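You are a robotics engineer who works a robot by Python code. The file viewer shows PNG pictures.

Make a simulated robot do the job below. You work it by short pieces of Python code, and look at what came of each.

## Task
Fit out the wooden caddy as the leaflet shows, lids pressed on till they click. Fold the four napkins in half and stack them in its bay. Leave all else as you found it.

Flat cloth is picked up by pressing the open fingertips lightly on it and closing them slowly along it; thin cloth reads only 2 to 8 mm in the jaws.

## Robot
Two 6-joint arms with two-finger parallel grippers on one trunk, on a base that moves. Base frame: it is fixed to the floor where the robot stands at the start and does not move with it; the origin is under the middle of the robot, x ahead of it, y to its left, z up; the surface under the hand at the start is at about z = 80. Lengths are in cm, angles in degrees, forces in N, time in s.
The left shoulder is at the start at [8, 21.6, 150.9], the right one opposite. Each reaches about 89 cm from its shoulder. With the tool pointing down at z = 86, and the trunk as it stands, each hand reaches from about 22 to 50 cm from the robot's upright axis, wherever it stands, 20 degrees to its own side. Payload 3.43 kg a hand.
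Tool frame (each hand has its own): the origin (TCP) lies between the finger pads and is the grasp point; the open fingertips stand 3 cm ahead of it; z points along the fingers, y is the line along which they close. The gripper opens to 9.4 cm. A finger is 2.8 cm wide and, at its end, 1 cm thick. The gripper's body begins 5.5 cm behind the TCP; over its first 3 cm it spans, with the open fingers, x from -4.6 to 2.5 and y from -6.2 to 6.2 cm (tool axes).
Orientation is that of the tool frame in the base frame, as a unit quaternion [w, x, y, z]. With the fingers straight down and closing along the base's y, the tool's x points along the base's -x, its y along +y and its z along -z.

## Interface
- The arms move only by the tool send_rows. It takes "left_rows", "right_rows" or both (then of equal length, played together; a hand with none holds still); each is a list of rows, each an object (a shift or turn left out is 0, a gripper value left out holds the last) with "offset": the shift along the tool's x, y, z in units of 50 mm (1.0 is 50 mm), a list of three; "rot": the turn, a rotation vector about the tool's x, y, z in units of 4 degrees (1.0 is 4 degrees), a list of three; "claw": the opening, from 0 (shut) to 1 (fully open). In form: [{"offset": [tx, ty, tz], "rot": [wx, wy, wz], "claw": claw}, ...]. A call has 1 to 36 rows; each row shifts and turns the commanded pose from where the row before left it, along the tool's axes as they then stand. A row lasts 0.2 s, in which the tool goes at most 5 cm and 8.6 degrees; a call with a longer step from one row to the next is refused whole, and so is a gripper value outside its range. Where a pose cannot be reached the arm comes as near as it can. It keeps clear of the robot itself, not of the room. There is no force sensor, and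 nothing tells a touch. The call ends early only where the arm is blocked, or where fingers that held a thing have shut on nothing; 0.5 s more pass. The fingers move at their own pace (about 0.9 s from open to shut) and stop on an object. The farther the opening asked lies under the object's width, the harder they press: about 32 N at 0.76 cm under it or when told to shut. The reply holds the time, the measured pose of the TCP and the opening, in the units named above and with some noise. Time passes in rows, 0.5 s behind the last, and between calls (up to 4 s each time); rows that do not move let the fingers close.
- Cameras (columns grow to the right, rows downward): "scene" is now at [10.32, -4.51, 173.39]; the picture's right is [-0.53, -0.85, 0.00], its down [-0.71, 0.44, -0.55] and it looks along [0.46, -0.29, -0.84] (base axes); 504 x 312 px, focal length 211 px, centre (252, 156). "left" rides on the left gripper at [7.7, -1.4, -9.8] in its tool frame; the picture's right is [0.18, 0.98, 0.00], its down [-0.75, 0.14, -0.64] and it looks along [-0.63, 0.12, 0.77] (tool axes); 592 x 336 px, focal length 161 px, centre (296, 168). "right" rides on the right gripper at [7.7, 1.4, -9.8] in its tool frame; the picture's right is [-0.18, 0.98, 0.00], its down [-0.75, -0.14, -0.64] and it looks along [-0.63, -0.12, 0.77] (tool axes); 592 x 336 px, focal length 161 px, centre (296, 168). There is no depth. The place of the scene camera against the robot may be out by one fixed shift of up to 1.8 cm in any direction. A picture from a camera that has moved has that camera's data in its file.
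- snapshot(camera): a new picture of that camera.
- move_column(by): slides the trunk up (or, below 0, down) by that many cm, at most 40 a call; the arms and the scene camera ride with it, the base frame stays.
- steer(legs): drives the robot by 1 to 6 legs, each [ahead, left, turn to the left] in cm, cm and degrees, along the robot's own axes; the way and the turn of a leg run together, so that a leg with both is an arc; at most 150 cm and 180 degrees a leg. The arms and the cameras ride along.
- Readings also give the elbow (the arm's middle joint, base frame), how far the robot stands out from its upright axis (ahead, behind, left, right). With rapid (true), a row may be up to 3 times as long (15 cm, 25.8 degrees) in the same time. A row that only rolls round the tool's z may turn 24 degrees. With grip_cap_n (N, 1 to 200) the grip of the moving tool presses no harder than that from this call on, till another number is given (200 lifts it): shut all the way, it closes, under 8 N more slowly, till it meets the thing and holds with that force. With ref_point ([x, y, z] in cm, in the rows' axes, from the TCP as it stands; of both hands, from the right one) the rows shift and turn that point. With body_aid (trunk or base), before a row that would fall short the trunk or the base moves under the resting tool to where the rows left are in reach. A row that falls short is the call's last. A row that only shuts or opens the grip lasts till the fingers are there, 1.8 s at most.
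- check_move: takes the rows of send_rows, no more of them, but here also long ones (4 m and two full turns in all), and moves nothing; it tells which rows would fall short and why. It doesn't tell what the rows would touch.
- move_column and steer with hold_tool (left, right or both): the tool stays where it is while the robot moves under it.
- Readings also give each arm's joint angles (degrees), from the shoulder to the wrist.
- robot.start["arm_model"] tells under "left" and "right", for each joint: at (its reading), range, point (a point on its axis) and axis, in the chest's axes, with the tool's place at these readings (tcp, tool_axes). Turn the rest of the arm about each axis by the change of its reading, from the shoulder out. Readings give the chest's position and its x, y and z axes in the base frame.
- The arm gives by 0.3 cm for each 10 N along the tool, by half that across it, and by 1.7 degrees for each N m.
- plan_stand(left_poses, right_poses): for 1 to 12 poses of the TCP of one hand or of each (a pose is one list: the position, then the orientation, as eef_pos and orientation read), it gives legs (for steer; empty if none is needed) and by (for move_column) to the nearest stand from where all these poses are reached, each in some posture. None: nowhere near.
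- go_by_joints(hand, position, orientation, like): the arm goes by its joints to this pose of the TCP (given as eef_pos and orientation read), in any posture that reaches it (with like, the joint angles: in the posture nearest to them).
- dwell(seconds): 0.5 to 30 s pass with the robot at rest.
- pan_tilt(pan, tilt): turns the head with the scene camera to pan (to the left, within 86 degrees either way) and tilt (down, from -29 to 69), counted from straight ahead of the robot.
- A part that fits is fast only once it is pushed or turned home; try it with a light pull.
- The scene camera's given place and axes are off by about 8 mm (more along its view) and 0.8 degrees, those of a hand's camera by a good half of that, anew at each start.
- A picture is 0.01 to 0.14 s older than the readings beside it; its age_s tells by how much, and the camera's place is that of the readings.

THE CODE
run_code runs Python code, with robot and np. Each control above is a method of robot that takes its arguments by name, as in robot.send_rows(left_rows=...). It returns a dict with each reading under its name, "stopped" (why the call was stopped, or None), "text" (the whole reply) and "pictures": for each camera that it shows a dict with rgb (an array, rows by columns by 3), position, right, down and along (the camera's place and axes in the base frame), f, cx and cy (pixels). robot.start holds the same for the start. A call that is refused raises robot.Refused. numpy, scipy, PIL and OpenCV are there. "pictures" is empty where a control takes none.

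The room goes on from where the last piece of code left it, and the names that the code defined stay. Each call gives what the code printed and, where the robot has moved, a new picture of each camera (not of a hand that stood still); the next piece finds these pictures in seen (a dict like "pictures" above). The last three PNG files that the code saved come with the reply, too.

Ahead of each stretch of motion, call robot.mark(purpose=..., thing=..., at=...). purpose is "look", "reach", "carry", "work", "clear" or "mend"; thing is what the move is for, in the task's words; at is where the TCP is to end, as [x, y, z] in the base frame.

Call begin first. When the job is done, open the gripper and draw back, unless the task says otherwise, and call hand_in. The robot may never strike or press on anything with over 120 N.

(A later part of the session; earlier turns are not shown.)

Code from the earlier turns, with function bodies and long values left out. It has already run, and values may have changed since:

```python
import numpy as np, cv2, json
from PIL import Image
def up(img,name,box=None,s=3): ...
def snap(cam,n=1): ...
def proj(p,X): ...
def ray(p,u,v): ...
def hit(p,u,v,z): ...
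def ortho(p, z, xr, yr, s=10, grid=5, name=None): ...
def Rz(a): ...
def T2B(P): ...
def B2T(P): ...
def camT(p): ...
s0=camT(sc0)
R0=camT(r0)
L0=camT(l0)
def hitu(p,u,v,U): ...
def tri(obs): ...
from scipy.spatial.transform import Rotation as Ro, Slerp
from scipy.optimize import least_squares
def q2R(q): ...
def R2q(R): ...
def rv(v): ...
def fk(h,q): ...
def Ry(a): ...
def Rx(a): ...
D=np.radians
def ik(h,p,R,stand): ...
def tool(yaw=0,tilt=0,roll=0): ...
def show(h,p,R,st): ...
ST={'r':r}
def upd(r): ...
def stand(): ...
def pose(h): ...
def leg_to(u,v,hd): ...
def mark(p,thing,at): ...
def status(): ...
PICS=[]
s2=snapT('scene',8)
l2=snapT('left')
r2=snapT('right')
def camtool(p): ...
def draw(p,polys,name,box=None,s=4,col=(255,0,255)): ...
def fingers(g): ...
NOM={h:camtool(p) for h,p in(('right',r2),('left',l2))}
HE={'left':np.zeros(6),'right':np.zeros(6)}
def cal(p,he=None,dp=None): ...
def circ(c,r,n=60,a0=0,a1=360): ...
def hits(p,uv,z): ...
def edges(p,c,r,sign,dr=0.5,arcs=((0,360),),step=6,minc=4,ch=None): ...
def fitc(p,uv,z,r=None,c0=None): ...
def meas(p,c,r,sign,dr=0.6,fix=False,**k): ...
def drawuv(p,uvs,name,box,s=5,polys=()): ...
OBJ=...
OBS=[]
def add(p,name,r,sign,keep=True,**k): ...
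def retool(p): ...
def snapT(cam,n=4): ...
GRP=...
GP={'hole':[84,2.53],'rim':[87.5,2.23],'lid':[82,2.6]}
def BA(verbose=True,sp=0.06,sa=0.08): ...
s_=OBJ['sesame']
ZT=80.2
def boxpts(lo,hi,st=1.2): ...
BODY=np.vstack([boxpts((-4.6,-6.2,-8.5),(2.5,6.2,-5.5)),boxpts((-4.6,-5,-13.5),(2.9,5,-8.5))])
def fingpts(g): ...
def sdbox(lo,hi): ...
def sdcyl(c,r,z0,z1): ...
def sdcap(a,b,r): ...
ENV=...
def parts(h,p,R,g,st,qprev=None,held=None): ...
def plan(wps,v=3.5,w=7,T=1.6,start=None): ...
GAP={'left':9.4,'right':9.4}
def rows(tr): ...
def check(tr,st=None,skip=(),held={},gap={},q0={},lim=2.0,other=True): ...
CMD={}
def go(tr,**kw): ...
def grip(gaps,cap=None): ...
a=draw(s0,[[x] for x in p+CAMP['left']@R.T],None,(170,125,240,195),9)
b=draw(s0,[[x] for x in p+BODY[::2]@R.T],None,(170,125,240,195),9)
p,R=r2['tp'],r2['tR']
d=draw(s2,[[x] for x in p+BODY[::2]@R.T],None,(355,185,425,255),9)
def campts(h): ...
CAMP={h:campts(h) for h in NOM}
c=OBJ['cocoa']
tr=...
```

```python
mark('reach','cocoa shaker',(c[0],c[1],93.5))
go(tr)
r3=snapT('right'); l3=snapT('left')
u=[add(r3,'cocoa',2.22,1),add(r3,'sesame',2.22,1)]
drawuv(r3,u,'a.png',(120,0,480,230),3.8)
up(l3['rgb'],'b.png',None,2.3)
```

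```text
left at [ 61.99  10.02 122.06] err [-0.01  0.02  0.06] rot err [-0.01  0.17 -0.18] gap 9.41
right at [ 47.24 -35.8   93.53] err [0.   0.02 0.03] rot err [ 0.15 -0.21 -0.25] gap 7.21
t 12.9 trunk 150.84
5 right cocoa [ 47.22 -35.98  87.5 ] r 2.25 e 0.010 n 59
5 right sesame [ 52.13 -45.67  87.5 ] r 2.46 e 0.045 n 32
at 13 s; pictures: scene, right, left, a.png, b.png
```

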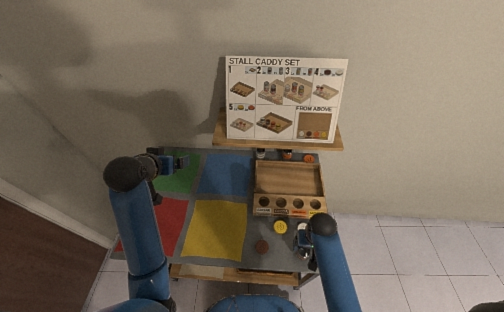

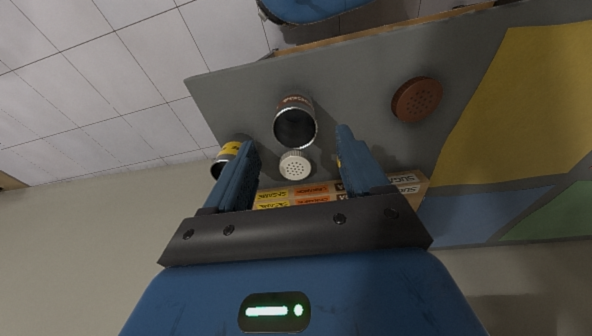

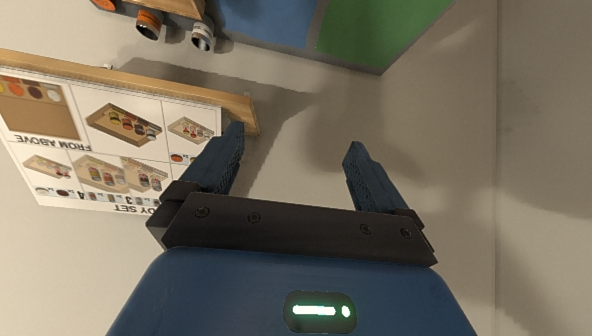

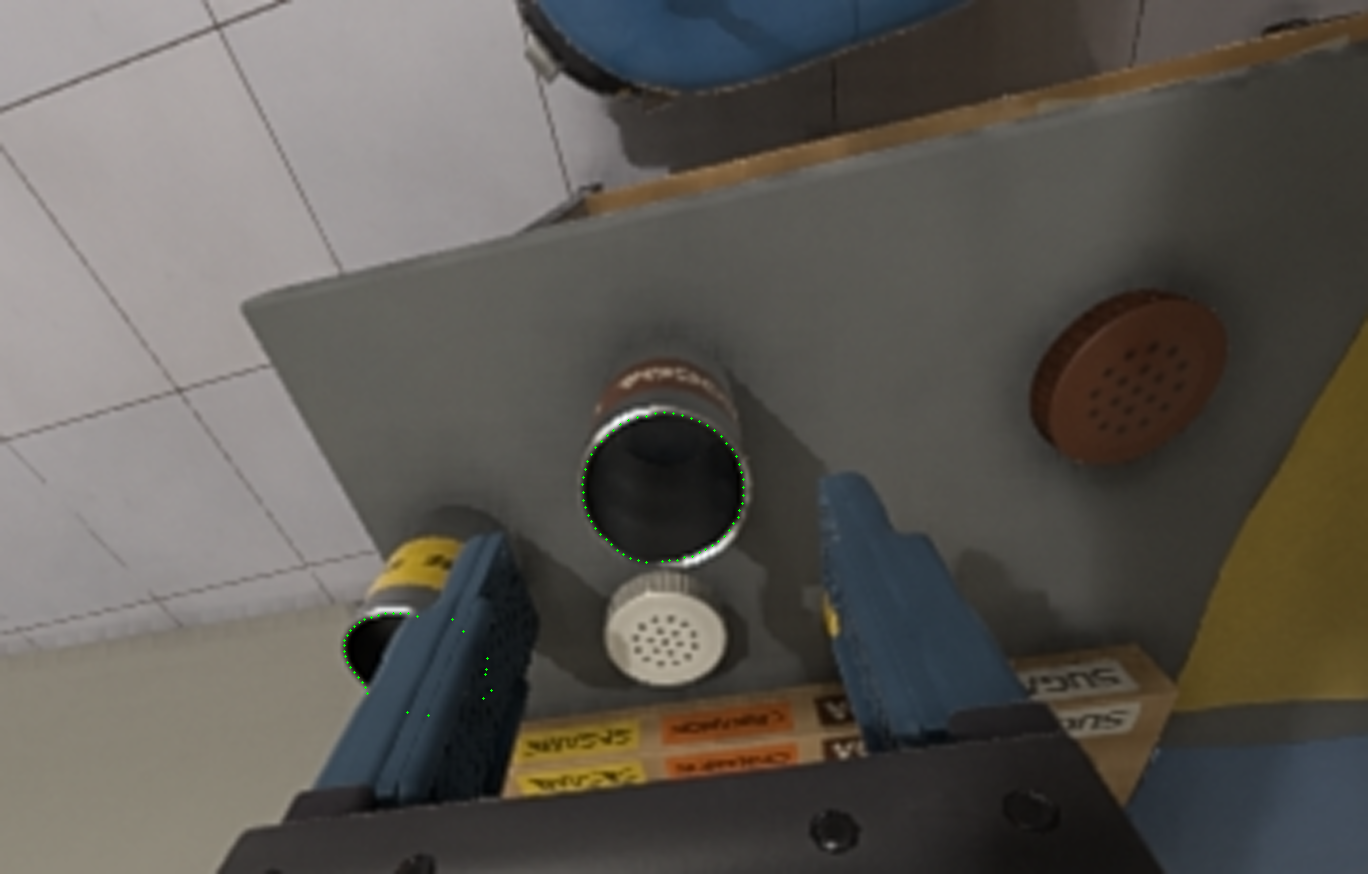

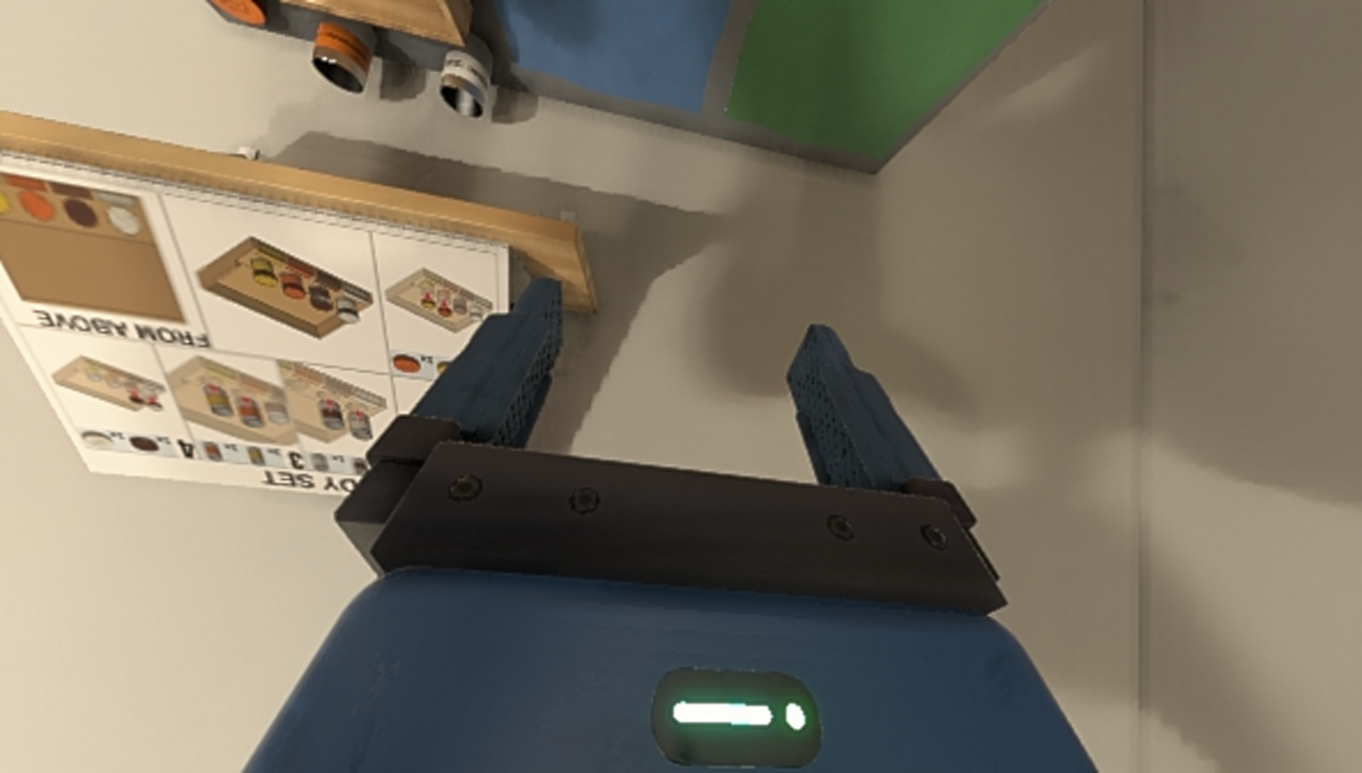

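```python
OBS.pop()
im=l3['rgb'][55:225,0:235][::-1,::-1]; up(np.ascontiguousarray(im),'a.png',None,5.8)
print(tri([(cal(l3),462/2.3,98/2.3),(cal(L0),490/4,888/4),(cal(r2),420+185/7,200+268/7)]))
print(tri([(cal(l3),339/2.3,75/2.3),(cal(L0),166/4,826/4)]))
for n,px in(('sugar',(462,98)),('cinn',(339,75))): OBJ[n]=list(hit(cal(l3),px[0]/2.3,px[1]/2.3,87.5)); print(OBJ[n])
print(hit(cal(l3),238/2.3,10/2.3,81.8),'table back',hit(cal(l3),877/2.3,174/2.3,80.2),hit(cal(l3),560/2.3,100/2.3,80.2),hit(cal(l3),228/2.3,24/2.3,80.2))
print('caddy corner',hit(cal(l3),464/2.3,47/2.3,85.4))
u=[add(r3,'bl',2.73,0,keep=False,arcs=((-20,160),)),add(r3,'wl',2.73,0,keep=False,arcs=((-100,100),))]
BA()
ortho(cal(l3),87.5,(85,105),(-50,-10),30,grid=2,name='b.png')
```

```text
(array([ 95.78, -17.57,  87.88]), [array([-0.2,  0.9]), array([-0.3,  0.5]), array([-0.3, -1.1])])
(array([ 96.12, -31.71,  87.93]), [array([-0.1, -0. ]), array([0.2, 0. ])])
[np.float64(95.91288432810515), np.float64(-17.651449998380542), np.float64(87.5)]
[np.float64(96.66792282986148), np.float64(-32.158717115801046), np.float64(87.5)]
[ 97.13 -44.73  81.8 ] table back [101.51  41.9   80.2 ] [101.37  -7.91  80.2 ] [101.49 -50.29  80.2 ]
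caddy corner [ 90.88 -15.66  85.4 ]
5 right bl [ 49.3  -20.04  81.85] r 2.73 e 0.019 n 30
5 right wl [ 57.36 -37.91  81.85] r 2.74 e 0.011 n 34
left [-0.01 -0.06 -0.09 -0.07 -0.04 -0.18] +- [0.16 0.16 0.17 0.16 0.32 0.23]
right [ 0.09  0.12  0.09  0.05 -0.05  0.11] +- [0.16 0.15 0.17 0.13 0.25 0.19]
hole [83.9   2.55] +- [0.2  0.01]
rim [87.59  2.22] +- [0.17 0.01]
cocoa [ 47.16 -35.87  87.59] +- [0.16 0.15]
h1 [ 68.44 -20.16  83.9 ] +- [0.2  0.18]
h2 [ 68.39 -27.95  83.9 ] +- [0.2  0.17]
h3 [ 68.32 -35.72  83.9 ] +- [0.2  0.17]
h4 [ 68.25 -43.51  83.9 ] +- [0.21 0.18]
sesame [ 51.81 -45.65  87.59] +- [0.17 0.15]
1 [0.   0.   0.01 0.01 0.   0.01]
2 [-0.   -0.   -0.01 -0.   -0.01 -0.01]
3 [-0.09 -0.11  0.02 -0.01 -0.    0.  ]
4 [ 0.   -0.05  0.   -0.01 -0.   -0.01]
5 [ 0.01  0.02 -0.02  0.01 -0.   -0.  ]
at 13 s; pictures: a.png, b.png
```

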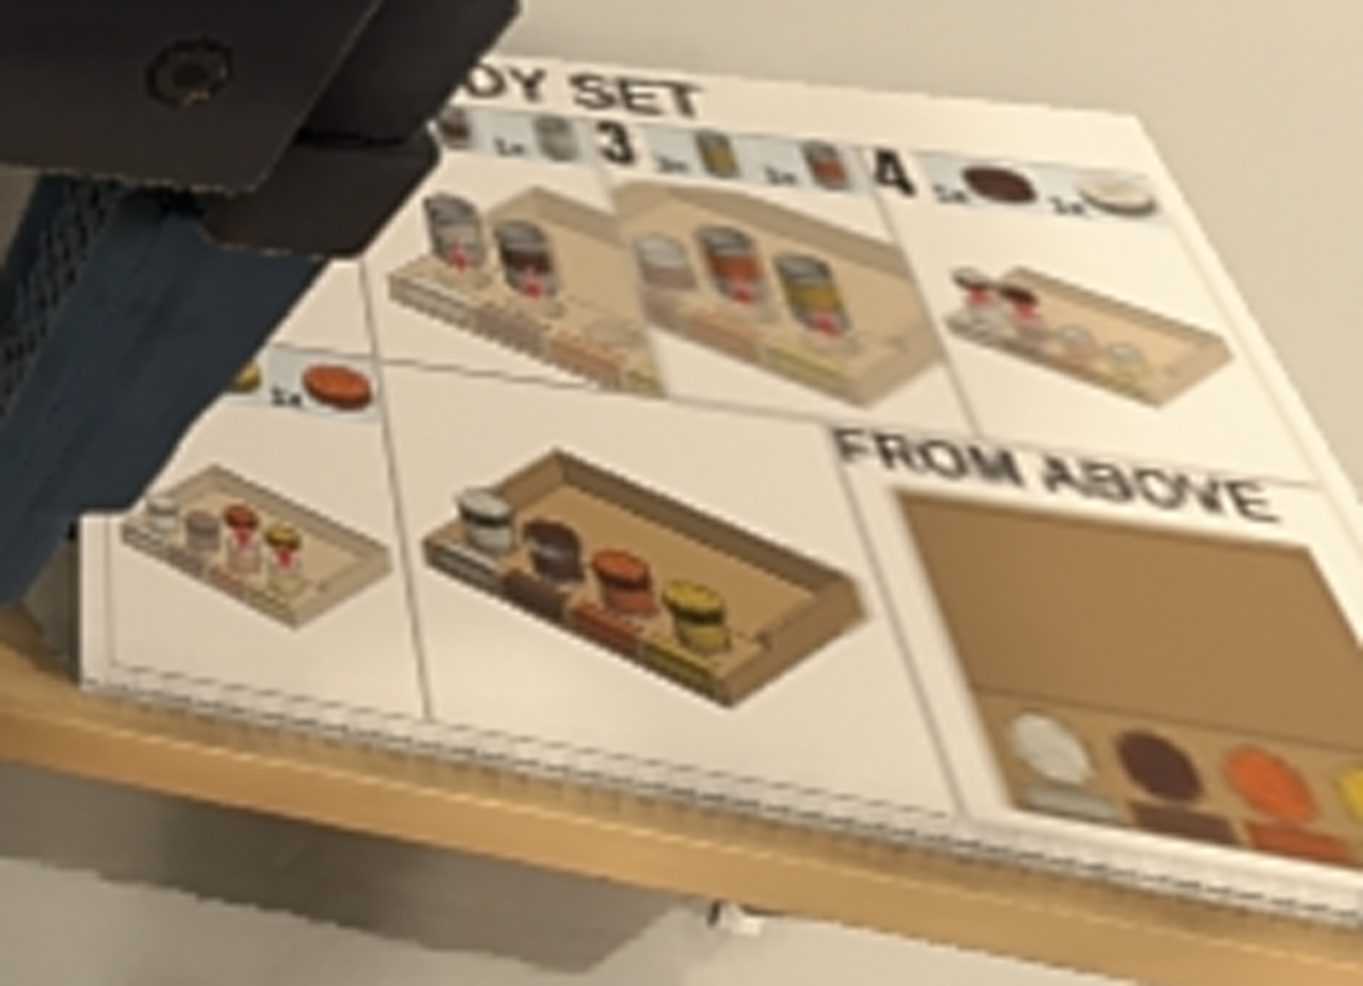

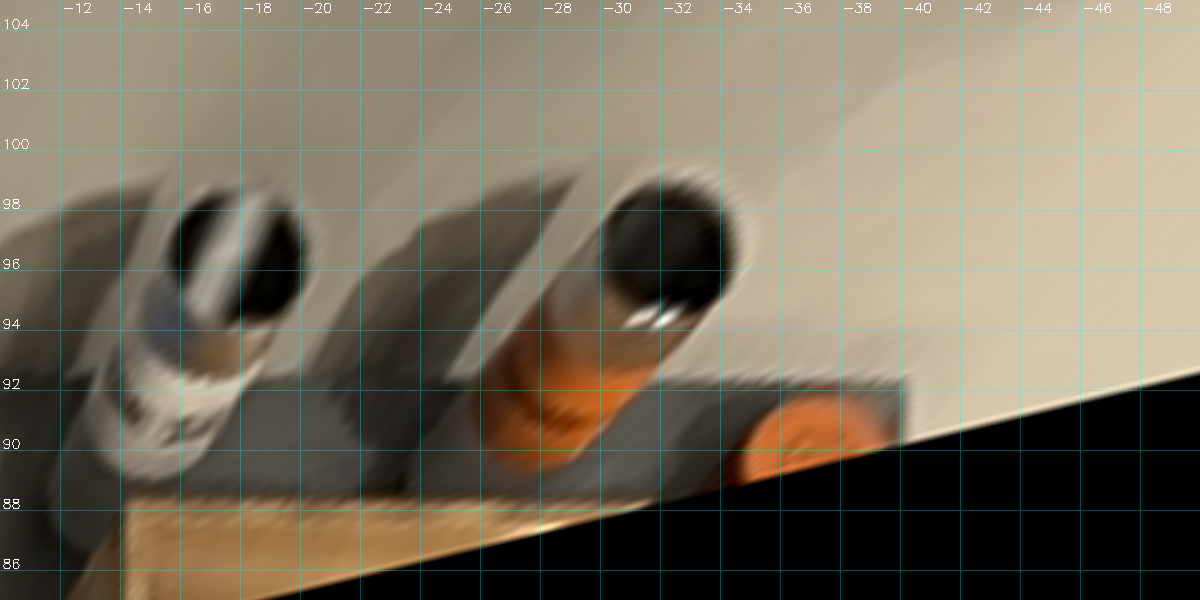

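```python
c=OBJ['cocoa']
tr=plan([{'right':((c[0],c[1],87.3),tool(0,0))}],v=2.2)
mark('reach','cocoa shaker',(c[0],c[1],87.3))
go(tr)
r4=snapT('right')
u=[add(r4,'cocoa',2.22,1)]
grip({'right':0},cap=18)
r5=snapT('right')
u5=[add(r5,'cocoa',2.22,1,keep=False)]
drawuv(r4,u,'a.png',(180,80,420,250),5); drawuv(r5,u5,'b.png',(180,80,420,250),5)
```

```text
right at [ 47.15 -35.9   87.32] err [-0.01 -0.03  0.02] rot err [ 0.13 -0.1   0.32] gap 7.21
t 14.3 trunk 150.84
7 right cocoa [ 47.08 -35.86  87.59] r 2.25 e 0.020 n 60
right gap 4.69 [ 47.13 -35.9   87.27] None
8 right cocoa [ 47.08 -35.91  87.59] r 2.25 e 0.018 n 59
at 16 s; pictures: scene, right, a.png, b.png
```

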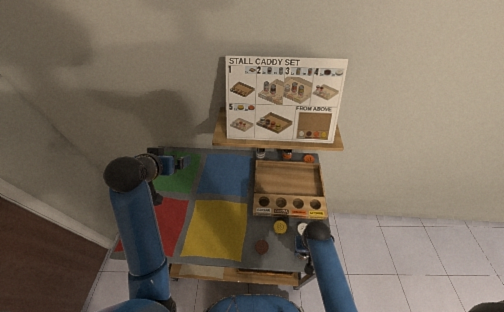

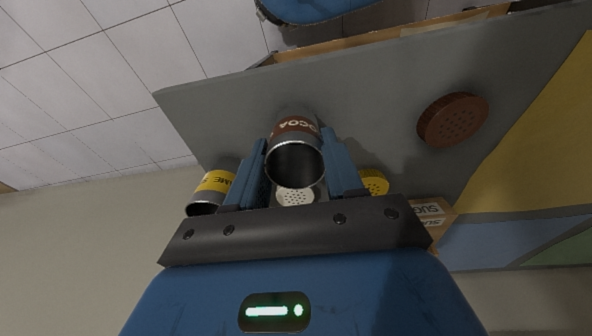

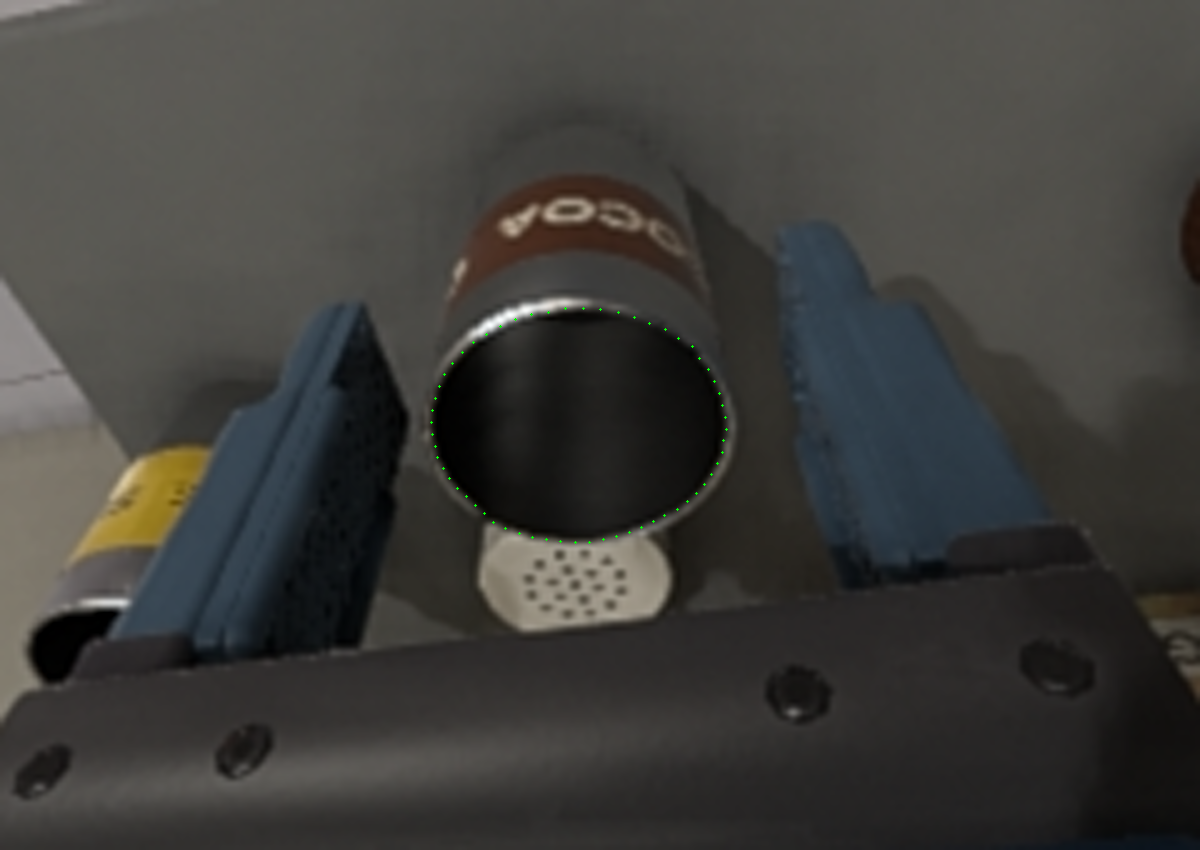

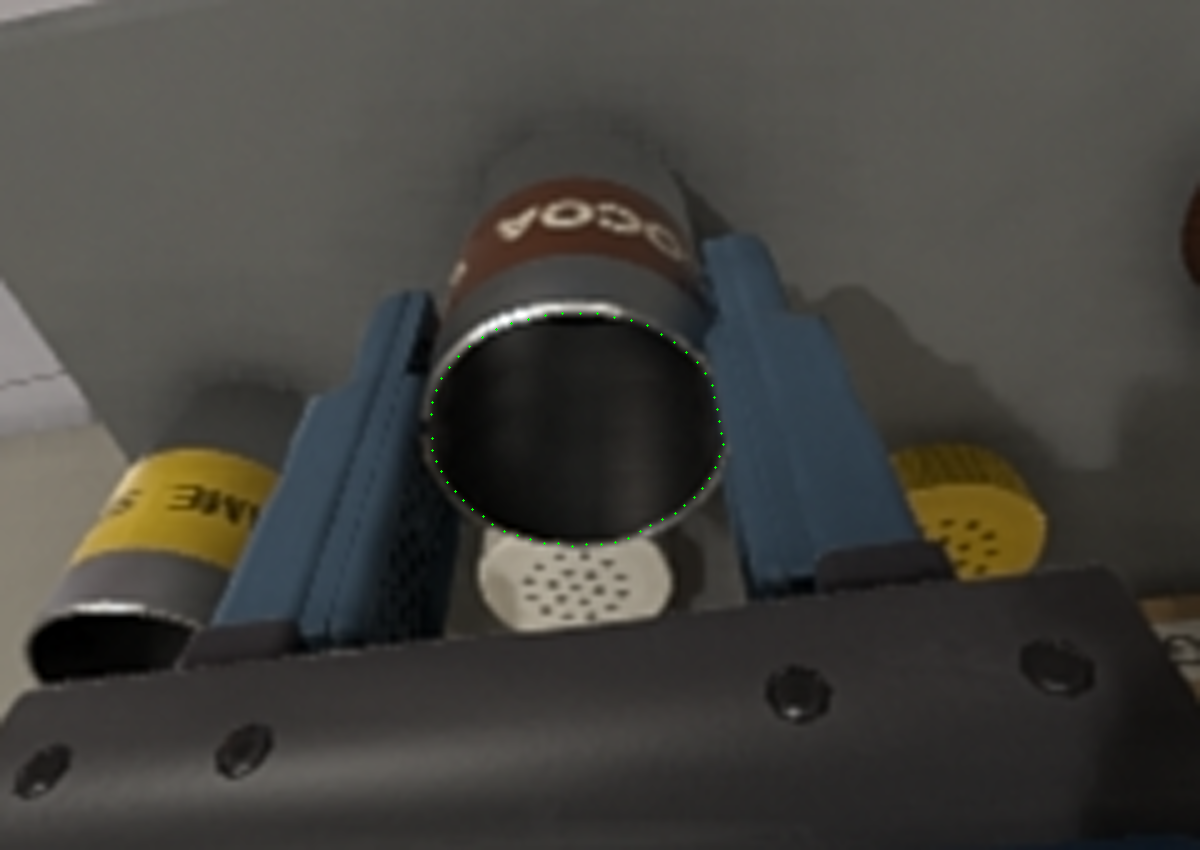

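```python
BA(False)
def inhand(p,c): q=cal(p); R=rv(D(p.get('dp',np.zeros(6))[3:]))@p['tR']; return R.T@(np.array(c)-p['tp']-p.get('dp',np.zeros(6))[:3])
cc=fitc(r5,u5[0],GP['rim'][0])[0]; off=inhand(r5,cc); print('rim in hand',off,GP,HE)
def cylpts(off,Rt,r,h):
    # cylinder hanging h below 'off' (tool frame), upright when tool has rotation Rt
    return np.vstack([off+circ((0,0,-z),r,16)@Rt for z in np.linspace(0,h,5)])
held=cylpts(off,tool(0,0),2.38,7.3)
h2=np.array(OBJ['h2']); R_=tool(0,0)
tgt=np.array([h2[0],h2[1],85.2+7.3])-R_@off
p,_=pose('right')
tr=plan([{'right':(p+[0,0,3],R_),'v':2},{'right':((54,-33.3,94),R_)},{'right':(tgt+[-2,-0.8,1.2],R_)},{'right':(tgt,R_),'v':1.5}])
check(tr,skip=('cocoa',),held={'right':held},gap={'right':4.7})
mark('carry','cocoa shaker',tgt-[0,0,3.9])
go(tr)
r6=snapT('right')
u=[add(r6,n,2.55,1,keep=False) for n in('h1','h3','h4')]
drawuv(r6,u,'a.png',(130,30,450,230),4.2,[circ(OBJ['h2'],2.55)])
```

```text
rim in hand [ 0.04  0.01 -0.34] {'hole': [np.float64(83.86006988156879), np.float64(2.5457679142143377)], 'rim': [np.float64(87.61945412311665), np.float64(2.2243618411875588)], 'lid': [82, 2.6]} {'left': array([ 0.03, -0.06, -0.05, -0.08,  0.07, -0.2 ]), 'right': array([0.04, 0.13, 0.05, 0.03, 0.17, 0.1 ])}
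right rows 11 min margin 19 at 5 [ -7.  -3.   0. 100.  -0. -96.  11.] max d 61.1 max jump 8 end q [-10.  21.   0.  66.  -0. -87.  14.]
  arms apart 30.1 (11, 'finger', 'fore')
  close: ['r held-table 0.1@0', 'r held-block 1.3@11']
right at [ 68.41 -27.96  92.07] err [ 0.08 -0.01 -0.09] rot err [-0.36  0.06 -0.25] gap 4.69
t 18.8 trunk 150.84
9 right h1 [ 68.38 -20.32  83.86] r 2.53 e 0.012 n 60
9 right h3 [ 68.28 -35.69  83.86] r 2.51 e 0.010 n 60
9 right h4 [ 68.25 -43.35  83.86] r 2.52 e 0.009 n 60
at 19 s; pictures: scene, right, a.png
```

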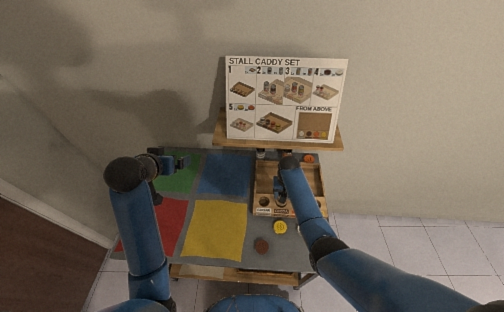

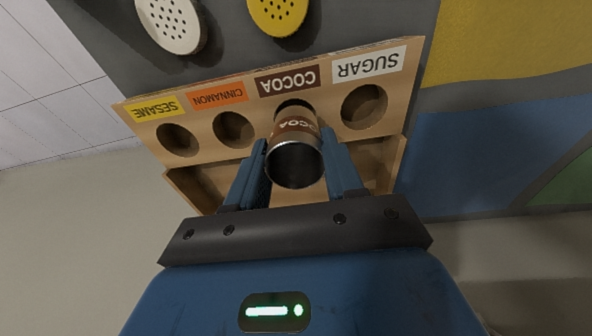

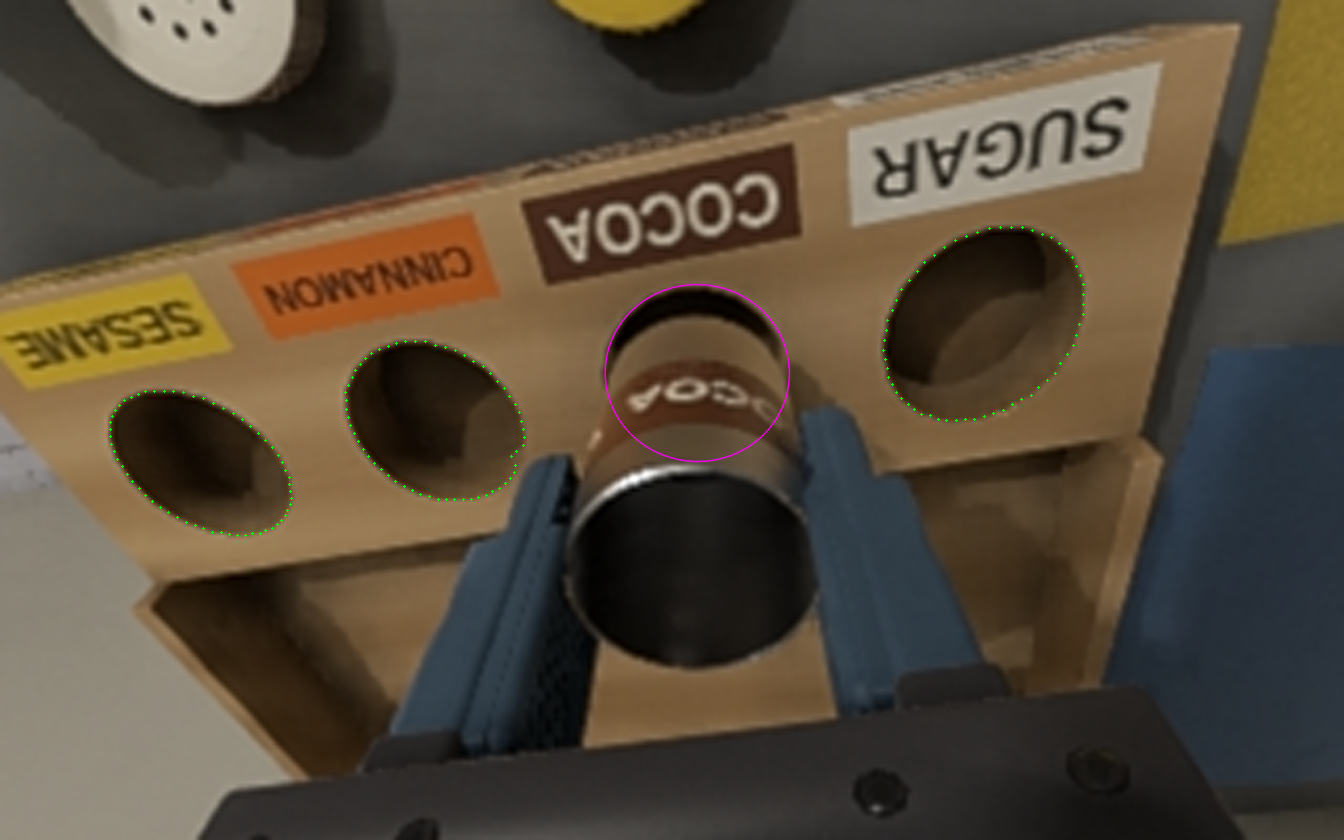

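```python
for n,uv in zip(('h1','h3','h4'),u): OBS.append((r6,n,uv))
BA()
print(pose('right'),r6['tp'],np.degrees(Ro.from_matrix(r6['tR']@tool(0,0).T).as_rotvec()))
for i in range(3):
    rr=robot.snapshot(camera='right'); print(rr['right_eef_pos'],rr['right_orientation'],rr['pictures']['right']['position'],rr['right_joint angles'])
im=np.clip(r6['f32']*2.2,0,255).astype(np.uint8); q=cal(r6); q['rgb']=im
draw(q,[circ([*OBJ[n][:2],z],2.54) for n in('h1','h3') for z in(81.2,)]+[circ([*OBJ['h2'][:2],85],2.36,20,120,240)],'a.png',(200,70,400,160),6.5)
```

```text
left [ 0.01 -0.14  0.05 -0.08  0.05 -0.17] +- [0.16 0.15 0.15 0.15 0.3  0.18]
right [ 0.05  0.17 -0.05  0.12  0.37  0.3 ] +- [0.15 0.15 0.15 0.1  0.15 0.13]
hole [83.76  2.55] +- [0.17 0.01]
rim [87.63  2.23] +- [0.16 0.01]
cocoa [ 47.06 -35.87  87.63] +- [0.15 0.15]
h1 [ 68.38 -20.25  83.76] +- [0.16 0.15]
h2 [ 68.32 -28.02  83.76] +- [0.16 0.15]
h3 [ 68.25 -35.8   83.76] +- [0.16 0.15]
h4 [ 68.19 -43.56  83.76] +- [0.17 0.16]
sesame [ 51.69 -45.67  87.63] +- [0.16 0.15]
2 [-0.01  0.    0.01 -0.   -0.   -0.01]
3 [-0.05 -0.04  0.02 -0.   -0.01  0.  ]
4 [ 0.   -0.07  0.   -0.01 -0.   -0.02]
5 [-0.01  0.02 -0.01  0.01  0.   -0.  ]
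7 [ 0.04 -0.02 -0.04  0.    0.01  0.  ]
9 [-0.01  0.02  0.03 -0.01  0.    0.  ]
(array([ 68.41, -27.96,  92.07]), array([[-1.  ,  0.  , -0.  ],
       [ 0.  ,  1.  , -0.01],
       [ 0.  , -0.01, -1.  ]])) [ 68.43 -27.95  92.08] [-0.48  0.09 -0.18]
Traceback (most recent call last):
  File "code20", line 6, in <module>
    rr=robot.snapshot(camera='right'); print(rr['right_eef_pos'],rr['right_orientation'],rr['pictures']['right']['position'],rr['right_joint angles'])
                                             ~~^^^^^^^^^^^^^^^^^
KeyError: 'right_eef_pos'
at 19 s; pictures: none, as the robot has not moved
```

```python
CMD['right']=(CMD['right'][0]+[0.03,0.01,0],rv(D([-0.28,0.31,-0.07]))@CMD['right'][1])
_plan=plan
def plan(wps,start=None,**k): return _plan(wps,start=start or CMD,**k)
_go=go
def go(tr,**kw):
    ok=_go(tr,**kw)
    if not ok:
        for h in tr: CMD[h]=pose(h)
    return ok
im=np.clip(r6['f32']*2.2,0,255).astype(np.uint8); q=cal(r6); q['rgb']=im
draw(q,[circ([*OBJ[n][:2],z],2.54) for n in('h1','h3') for z in(81.2,)]+[circ([*OBJ['h2'][:2],85],2.36,20,120,240)],'a.png',(200,70,400,160),6.5)
cc=fitc(r5,u5[0],GP['rim'][0])[0]; off=inhand(r5,cc); print(off)
```

```text
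[ 0.05 -0.   -0.35]
at 19 s; pictures: a.png
```

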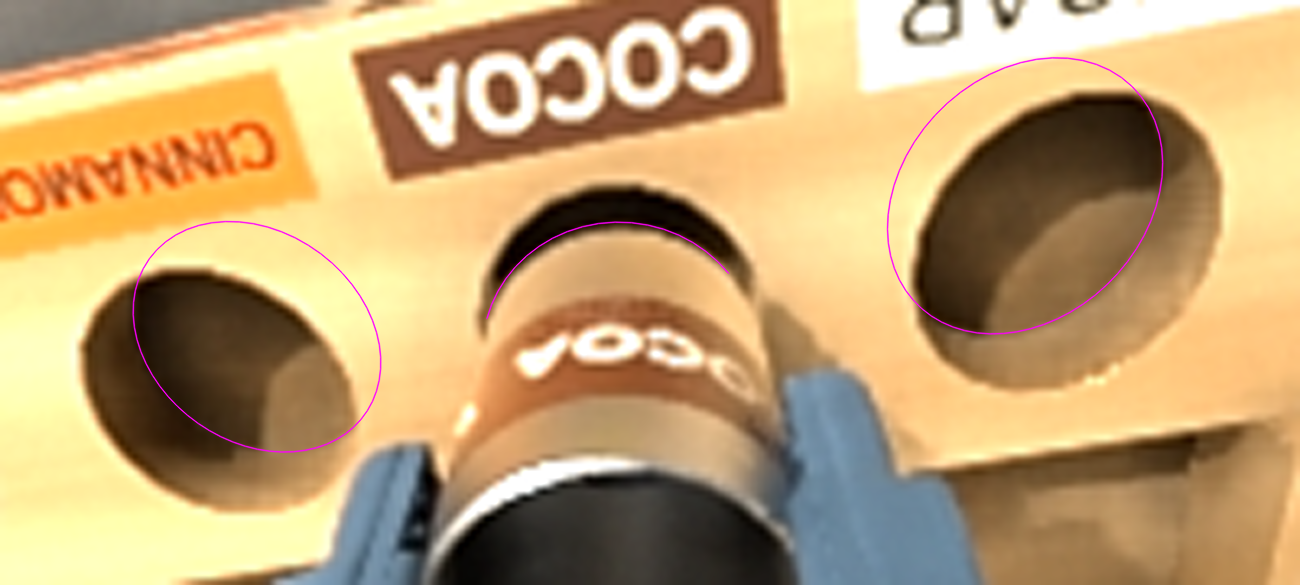

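```python
R_=tool(0,0)
tr=plan([{'right':((68.33,-28.02,91.0),R_),'v':1.0},{'right':((68.33,-28.02,87.85),R_),'v':1.0}])
mark('carry','cocoa shaker',(68.35,-28.02,88.1))
go(tr)
r7=snapT('right')
up(r7['rgb'],'a.png',(130,30,450,230),4.2)
```

```text
right at [ 68.43 -28.05  88.26] err [ 0.1  -0.03  0.41] rot err [-0.05 -0.47 -0.25] gap 4.69
t 20.3 trunk 150.86
at 20 s; pictures: scene, right, a.png
```

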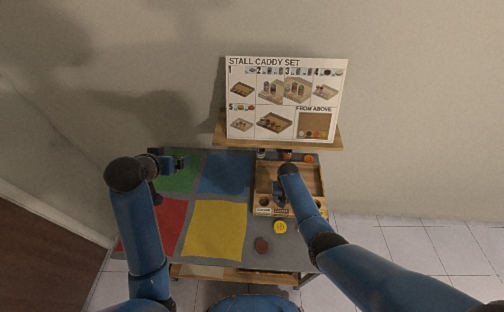

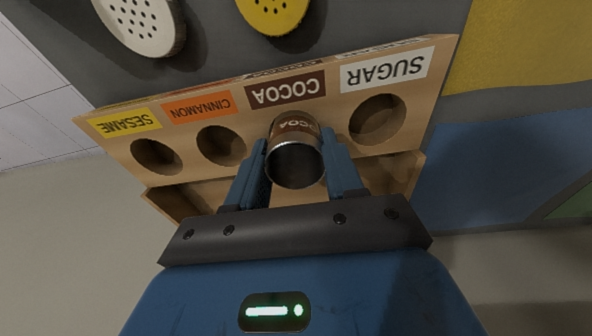

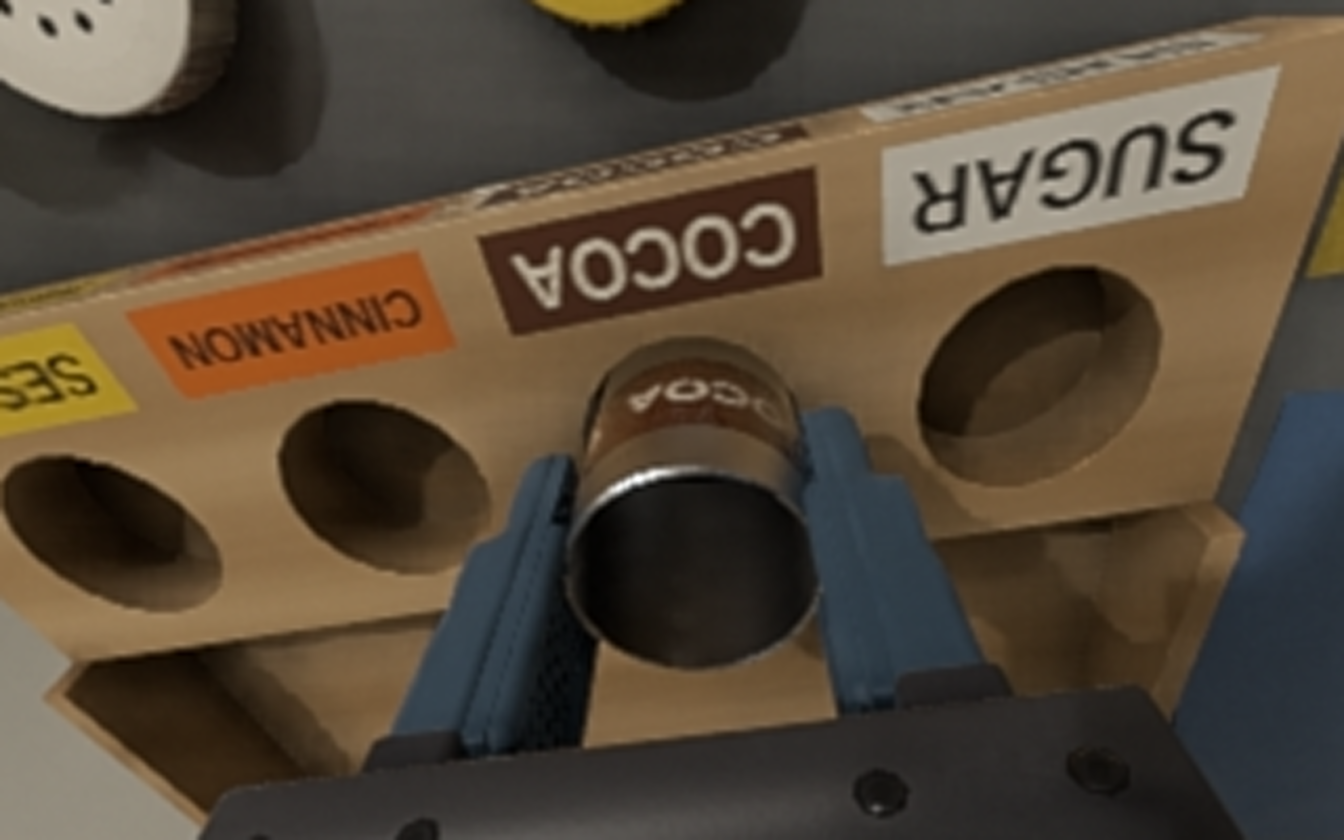

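```python
u=[add(r7,n,2.55,1,keep=False) for n in('h1','h3','h4')]
mark('clear','cocoa shaker',(68.33,-28.02,93))
ENV['cocoa']=sdcyl(OBJ['h2'],2.4,81,88.6)
OBJ['sugar']=[96.1,-17.7,87.6]; OBJ['cinn']=[96.6,-32.0,87.6]; OBJ['ol']=[97.2,-44.6,81.85]
for n in('sugar','cinn'): ENV[n]=sdcyl(OBJ[n],2.4,80,87.6)
ENV['ol']=sdcyl(OBJ['ol'],2.75,80,81.9)
R_=tool(0,0); Rs=tool(20,57)
tr=plan([{'right':((68.33,-28.02,88.25),R_,6.4),'n':2.5},{'right':((68.33,-28.02,93),R_,6.4),'v':2.5},{'right':((76,-25,97),Rs,6.8)}])
check(tr)
st1=(*stand()[:3],126)
check({'right':[tr['right'][-1]]*2},st=st1,other=False)
s_=np.array(OBJ['sugar']); pg=np.array([s_[0],s_[1],85.6])-1.3*Rs[:,2]; print(pg)
tr2=plan([{'right':(pg+[-9,-3.3,4.5],Rs,6.8)},{'right':(pg+[-4,-1.45,1.0],Rs)},{'right':(pg,Rs),'v':1.5}],start={'right':tr['right'][-1]})
check(tr2,st=st1,other=False,gap={'right':6.8},q0={'right':[-10,10,0,115,0,-70,0]},lim=3)
```

```text
10 right h1 [ 68.34 -20.31  83.76] r 2.56 e 0.013 n 60
10 right h3 [ 68.2  -35.83  83.76] r 2.55 e 0.014 n 59
10 right h4 [ 68.14 -43.56  83.76] r 2.55 e 0.014 n 60
right rows 15 min margin 29 at 5 [-10.  21.   0.  66.  -0. -86.  14.] max d 64.0 max jump 8 end q [ -9.   6.   0.  77.  13. -28. -16.]
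  arms apart 30.0 (7, 'finger', 'wrist')
  close: ['r finger-cocoa -2.4@0', 'r finger-block 0.9@0']
right rows 1 min margin 32 at 0 [ -9.  13.   0. 115.   7. -71.  -6.] max d 42.8 max jump 0 end q [ -9.  13.   0. 115.   7. -71.  -6.]
  close: []
[ 95.08 -18.07  86.31]
right rows 10 min margin 32 at 0 [ -9.  13.   0. 115.   7. -71.  -6.] max d 65.6 max jump 11 end q [-11.  43.   0.  45.   8. -32.  -9.]
  close: ['r finger-wallL -0.3@7', 'r finger-wallB -0.3@7', 'r cam-cocoa 0.8@4', 'r finger-sugar 1.0@8', 'r body-wallL 1.8@10', 'r body-wallB 1.8@10', 'r cam-bayfloor 2.1@10', 'r finger-wall 2.1@10']
at 20 s; pictures: none, as the robot has not moved
```

```python
def release(h,g):
    # first row opens from the held width, not from zero
    GAP[h]=ST['r'][h+'_finger_gap']+0.4
release('right',0)
Rs=tool(20,57)
tr=plan([{'right':((68.33,-28.02,88.3),R_,6.4),'n':2.5},{'right':((68.33,-28.02,93),R_,6.4),'v':2.5},{'right':((79,-24,97),Rs,6.8)}])
check(tr)
go(tr)
mark('reach','sugar shaker',(79,-24,97))
upd(robot.move_column(by=126-stand()[3],hold_tool='right')); status()
r8=snapT('right'); s3=snapT('scene'); l4=snapT('left')
up(r8['rgb'],'a.png',None,2.3); up(s3['rgb'],'b.png',None,2.7); up(l4['rgb'],'c.png',None,2.3)
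```

```text
right rows 15 min margin 29 at 5 [-10.  21.   0.  65.  -0. -86.  14.] max d 64.0 max jump 8 end q [ -9.  12.   0.  70.  13. -26. -16.]
  arms apart 29.8 (7, 'finger', 'wrist')
  close: ['r finger-cocoa 0.1@0', 'r finger-block 0.9@0']
right at [ 78.97 -24.11  96.97] err [-0.03 -0.11 -0.03] rot err [ 0.19 -0.34 -0.48] gap 6.65
t 24.4 trunk 150.84
t 28.7 stopped None stand [ 12.59 -18.43   4.06 125.99] out [70.0, 40.0, 37.0, 37.0]
  left [62.01 10.02 97.22] z [ 0.7   0.   -0.71] y [-0.  1.  0.] gap 9.41 [8.5, 3.3, 0.0, 136.2, 8.8, -95.4, -8.2]
  right [ 79.   -24.07  97.04] z [ 0.79  0.28 -0.54] y [-0.34  0.94  0.  ] gap 6.65 [-9.1, 16.6, 0.0, 109.6, 5.9, -69.0, -5.6]
at 29 s; pictures: scene, right, left, a.png, b.png, c.png
```

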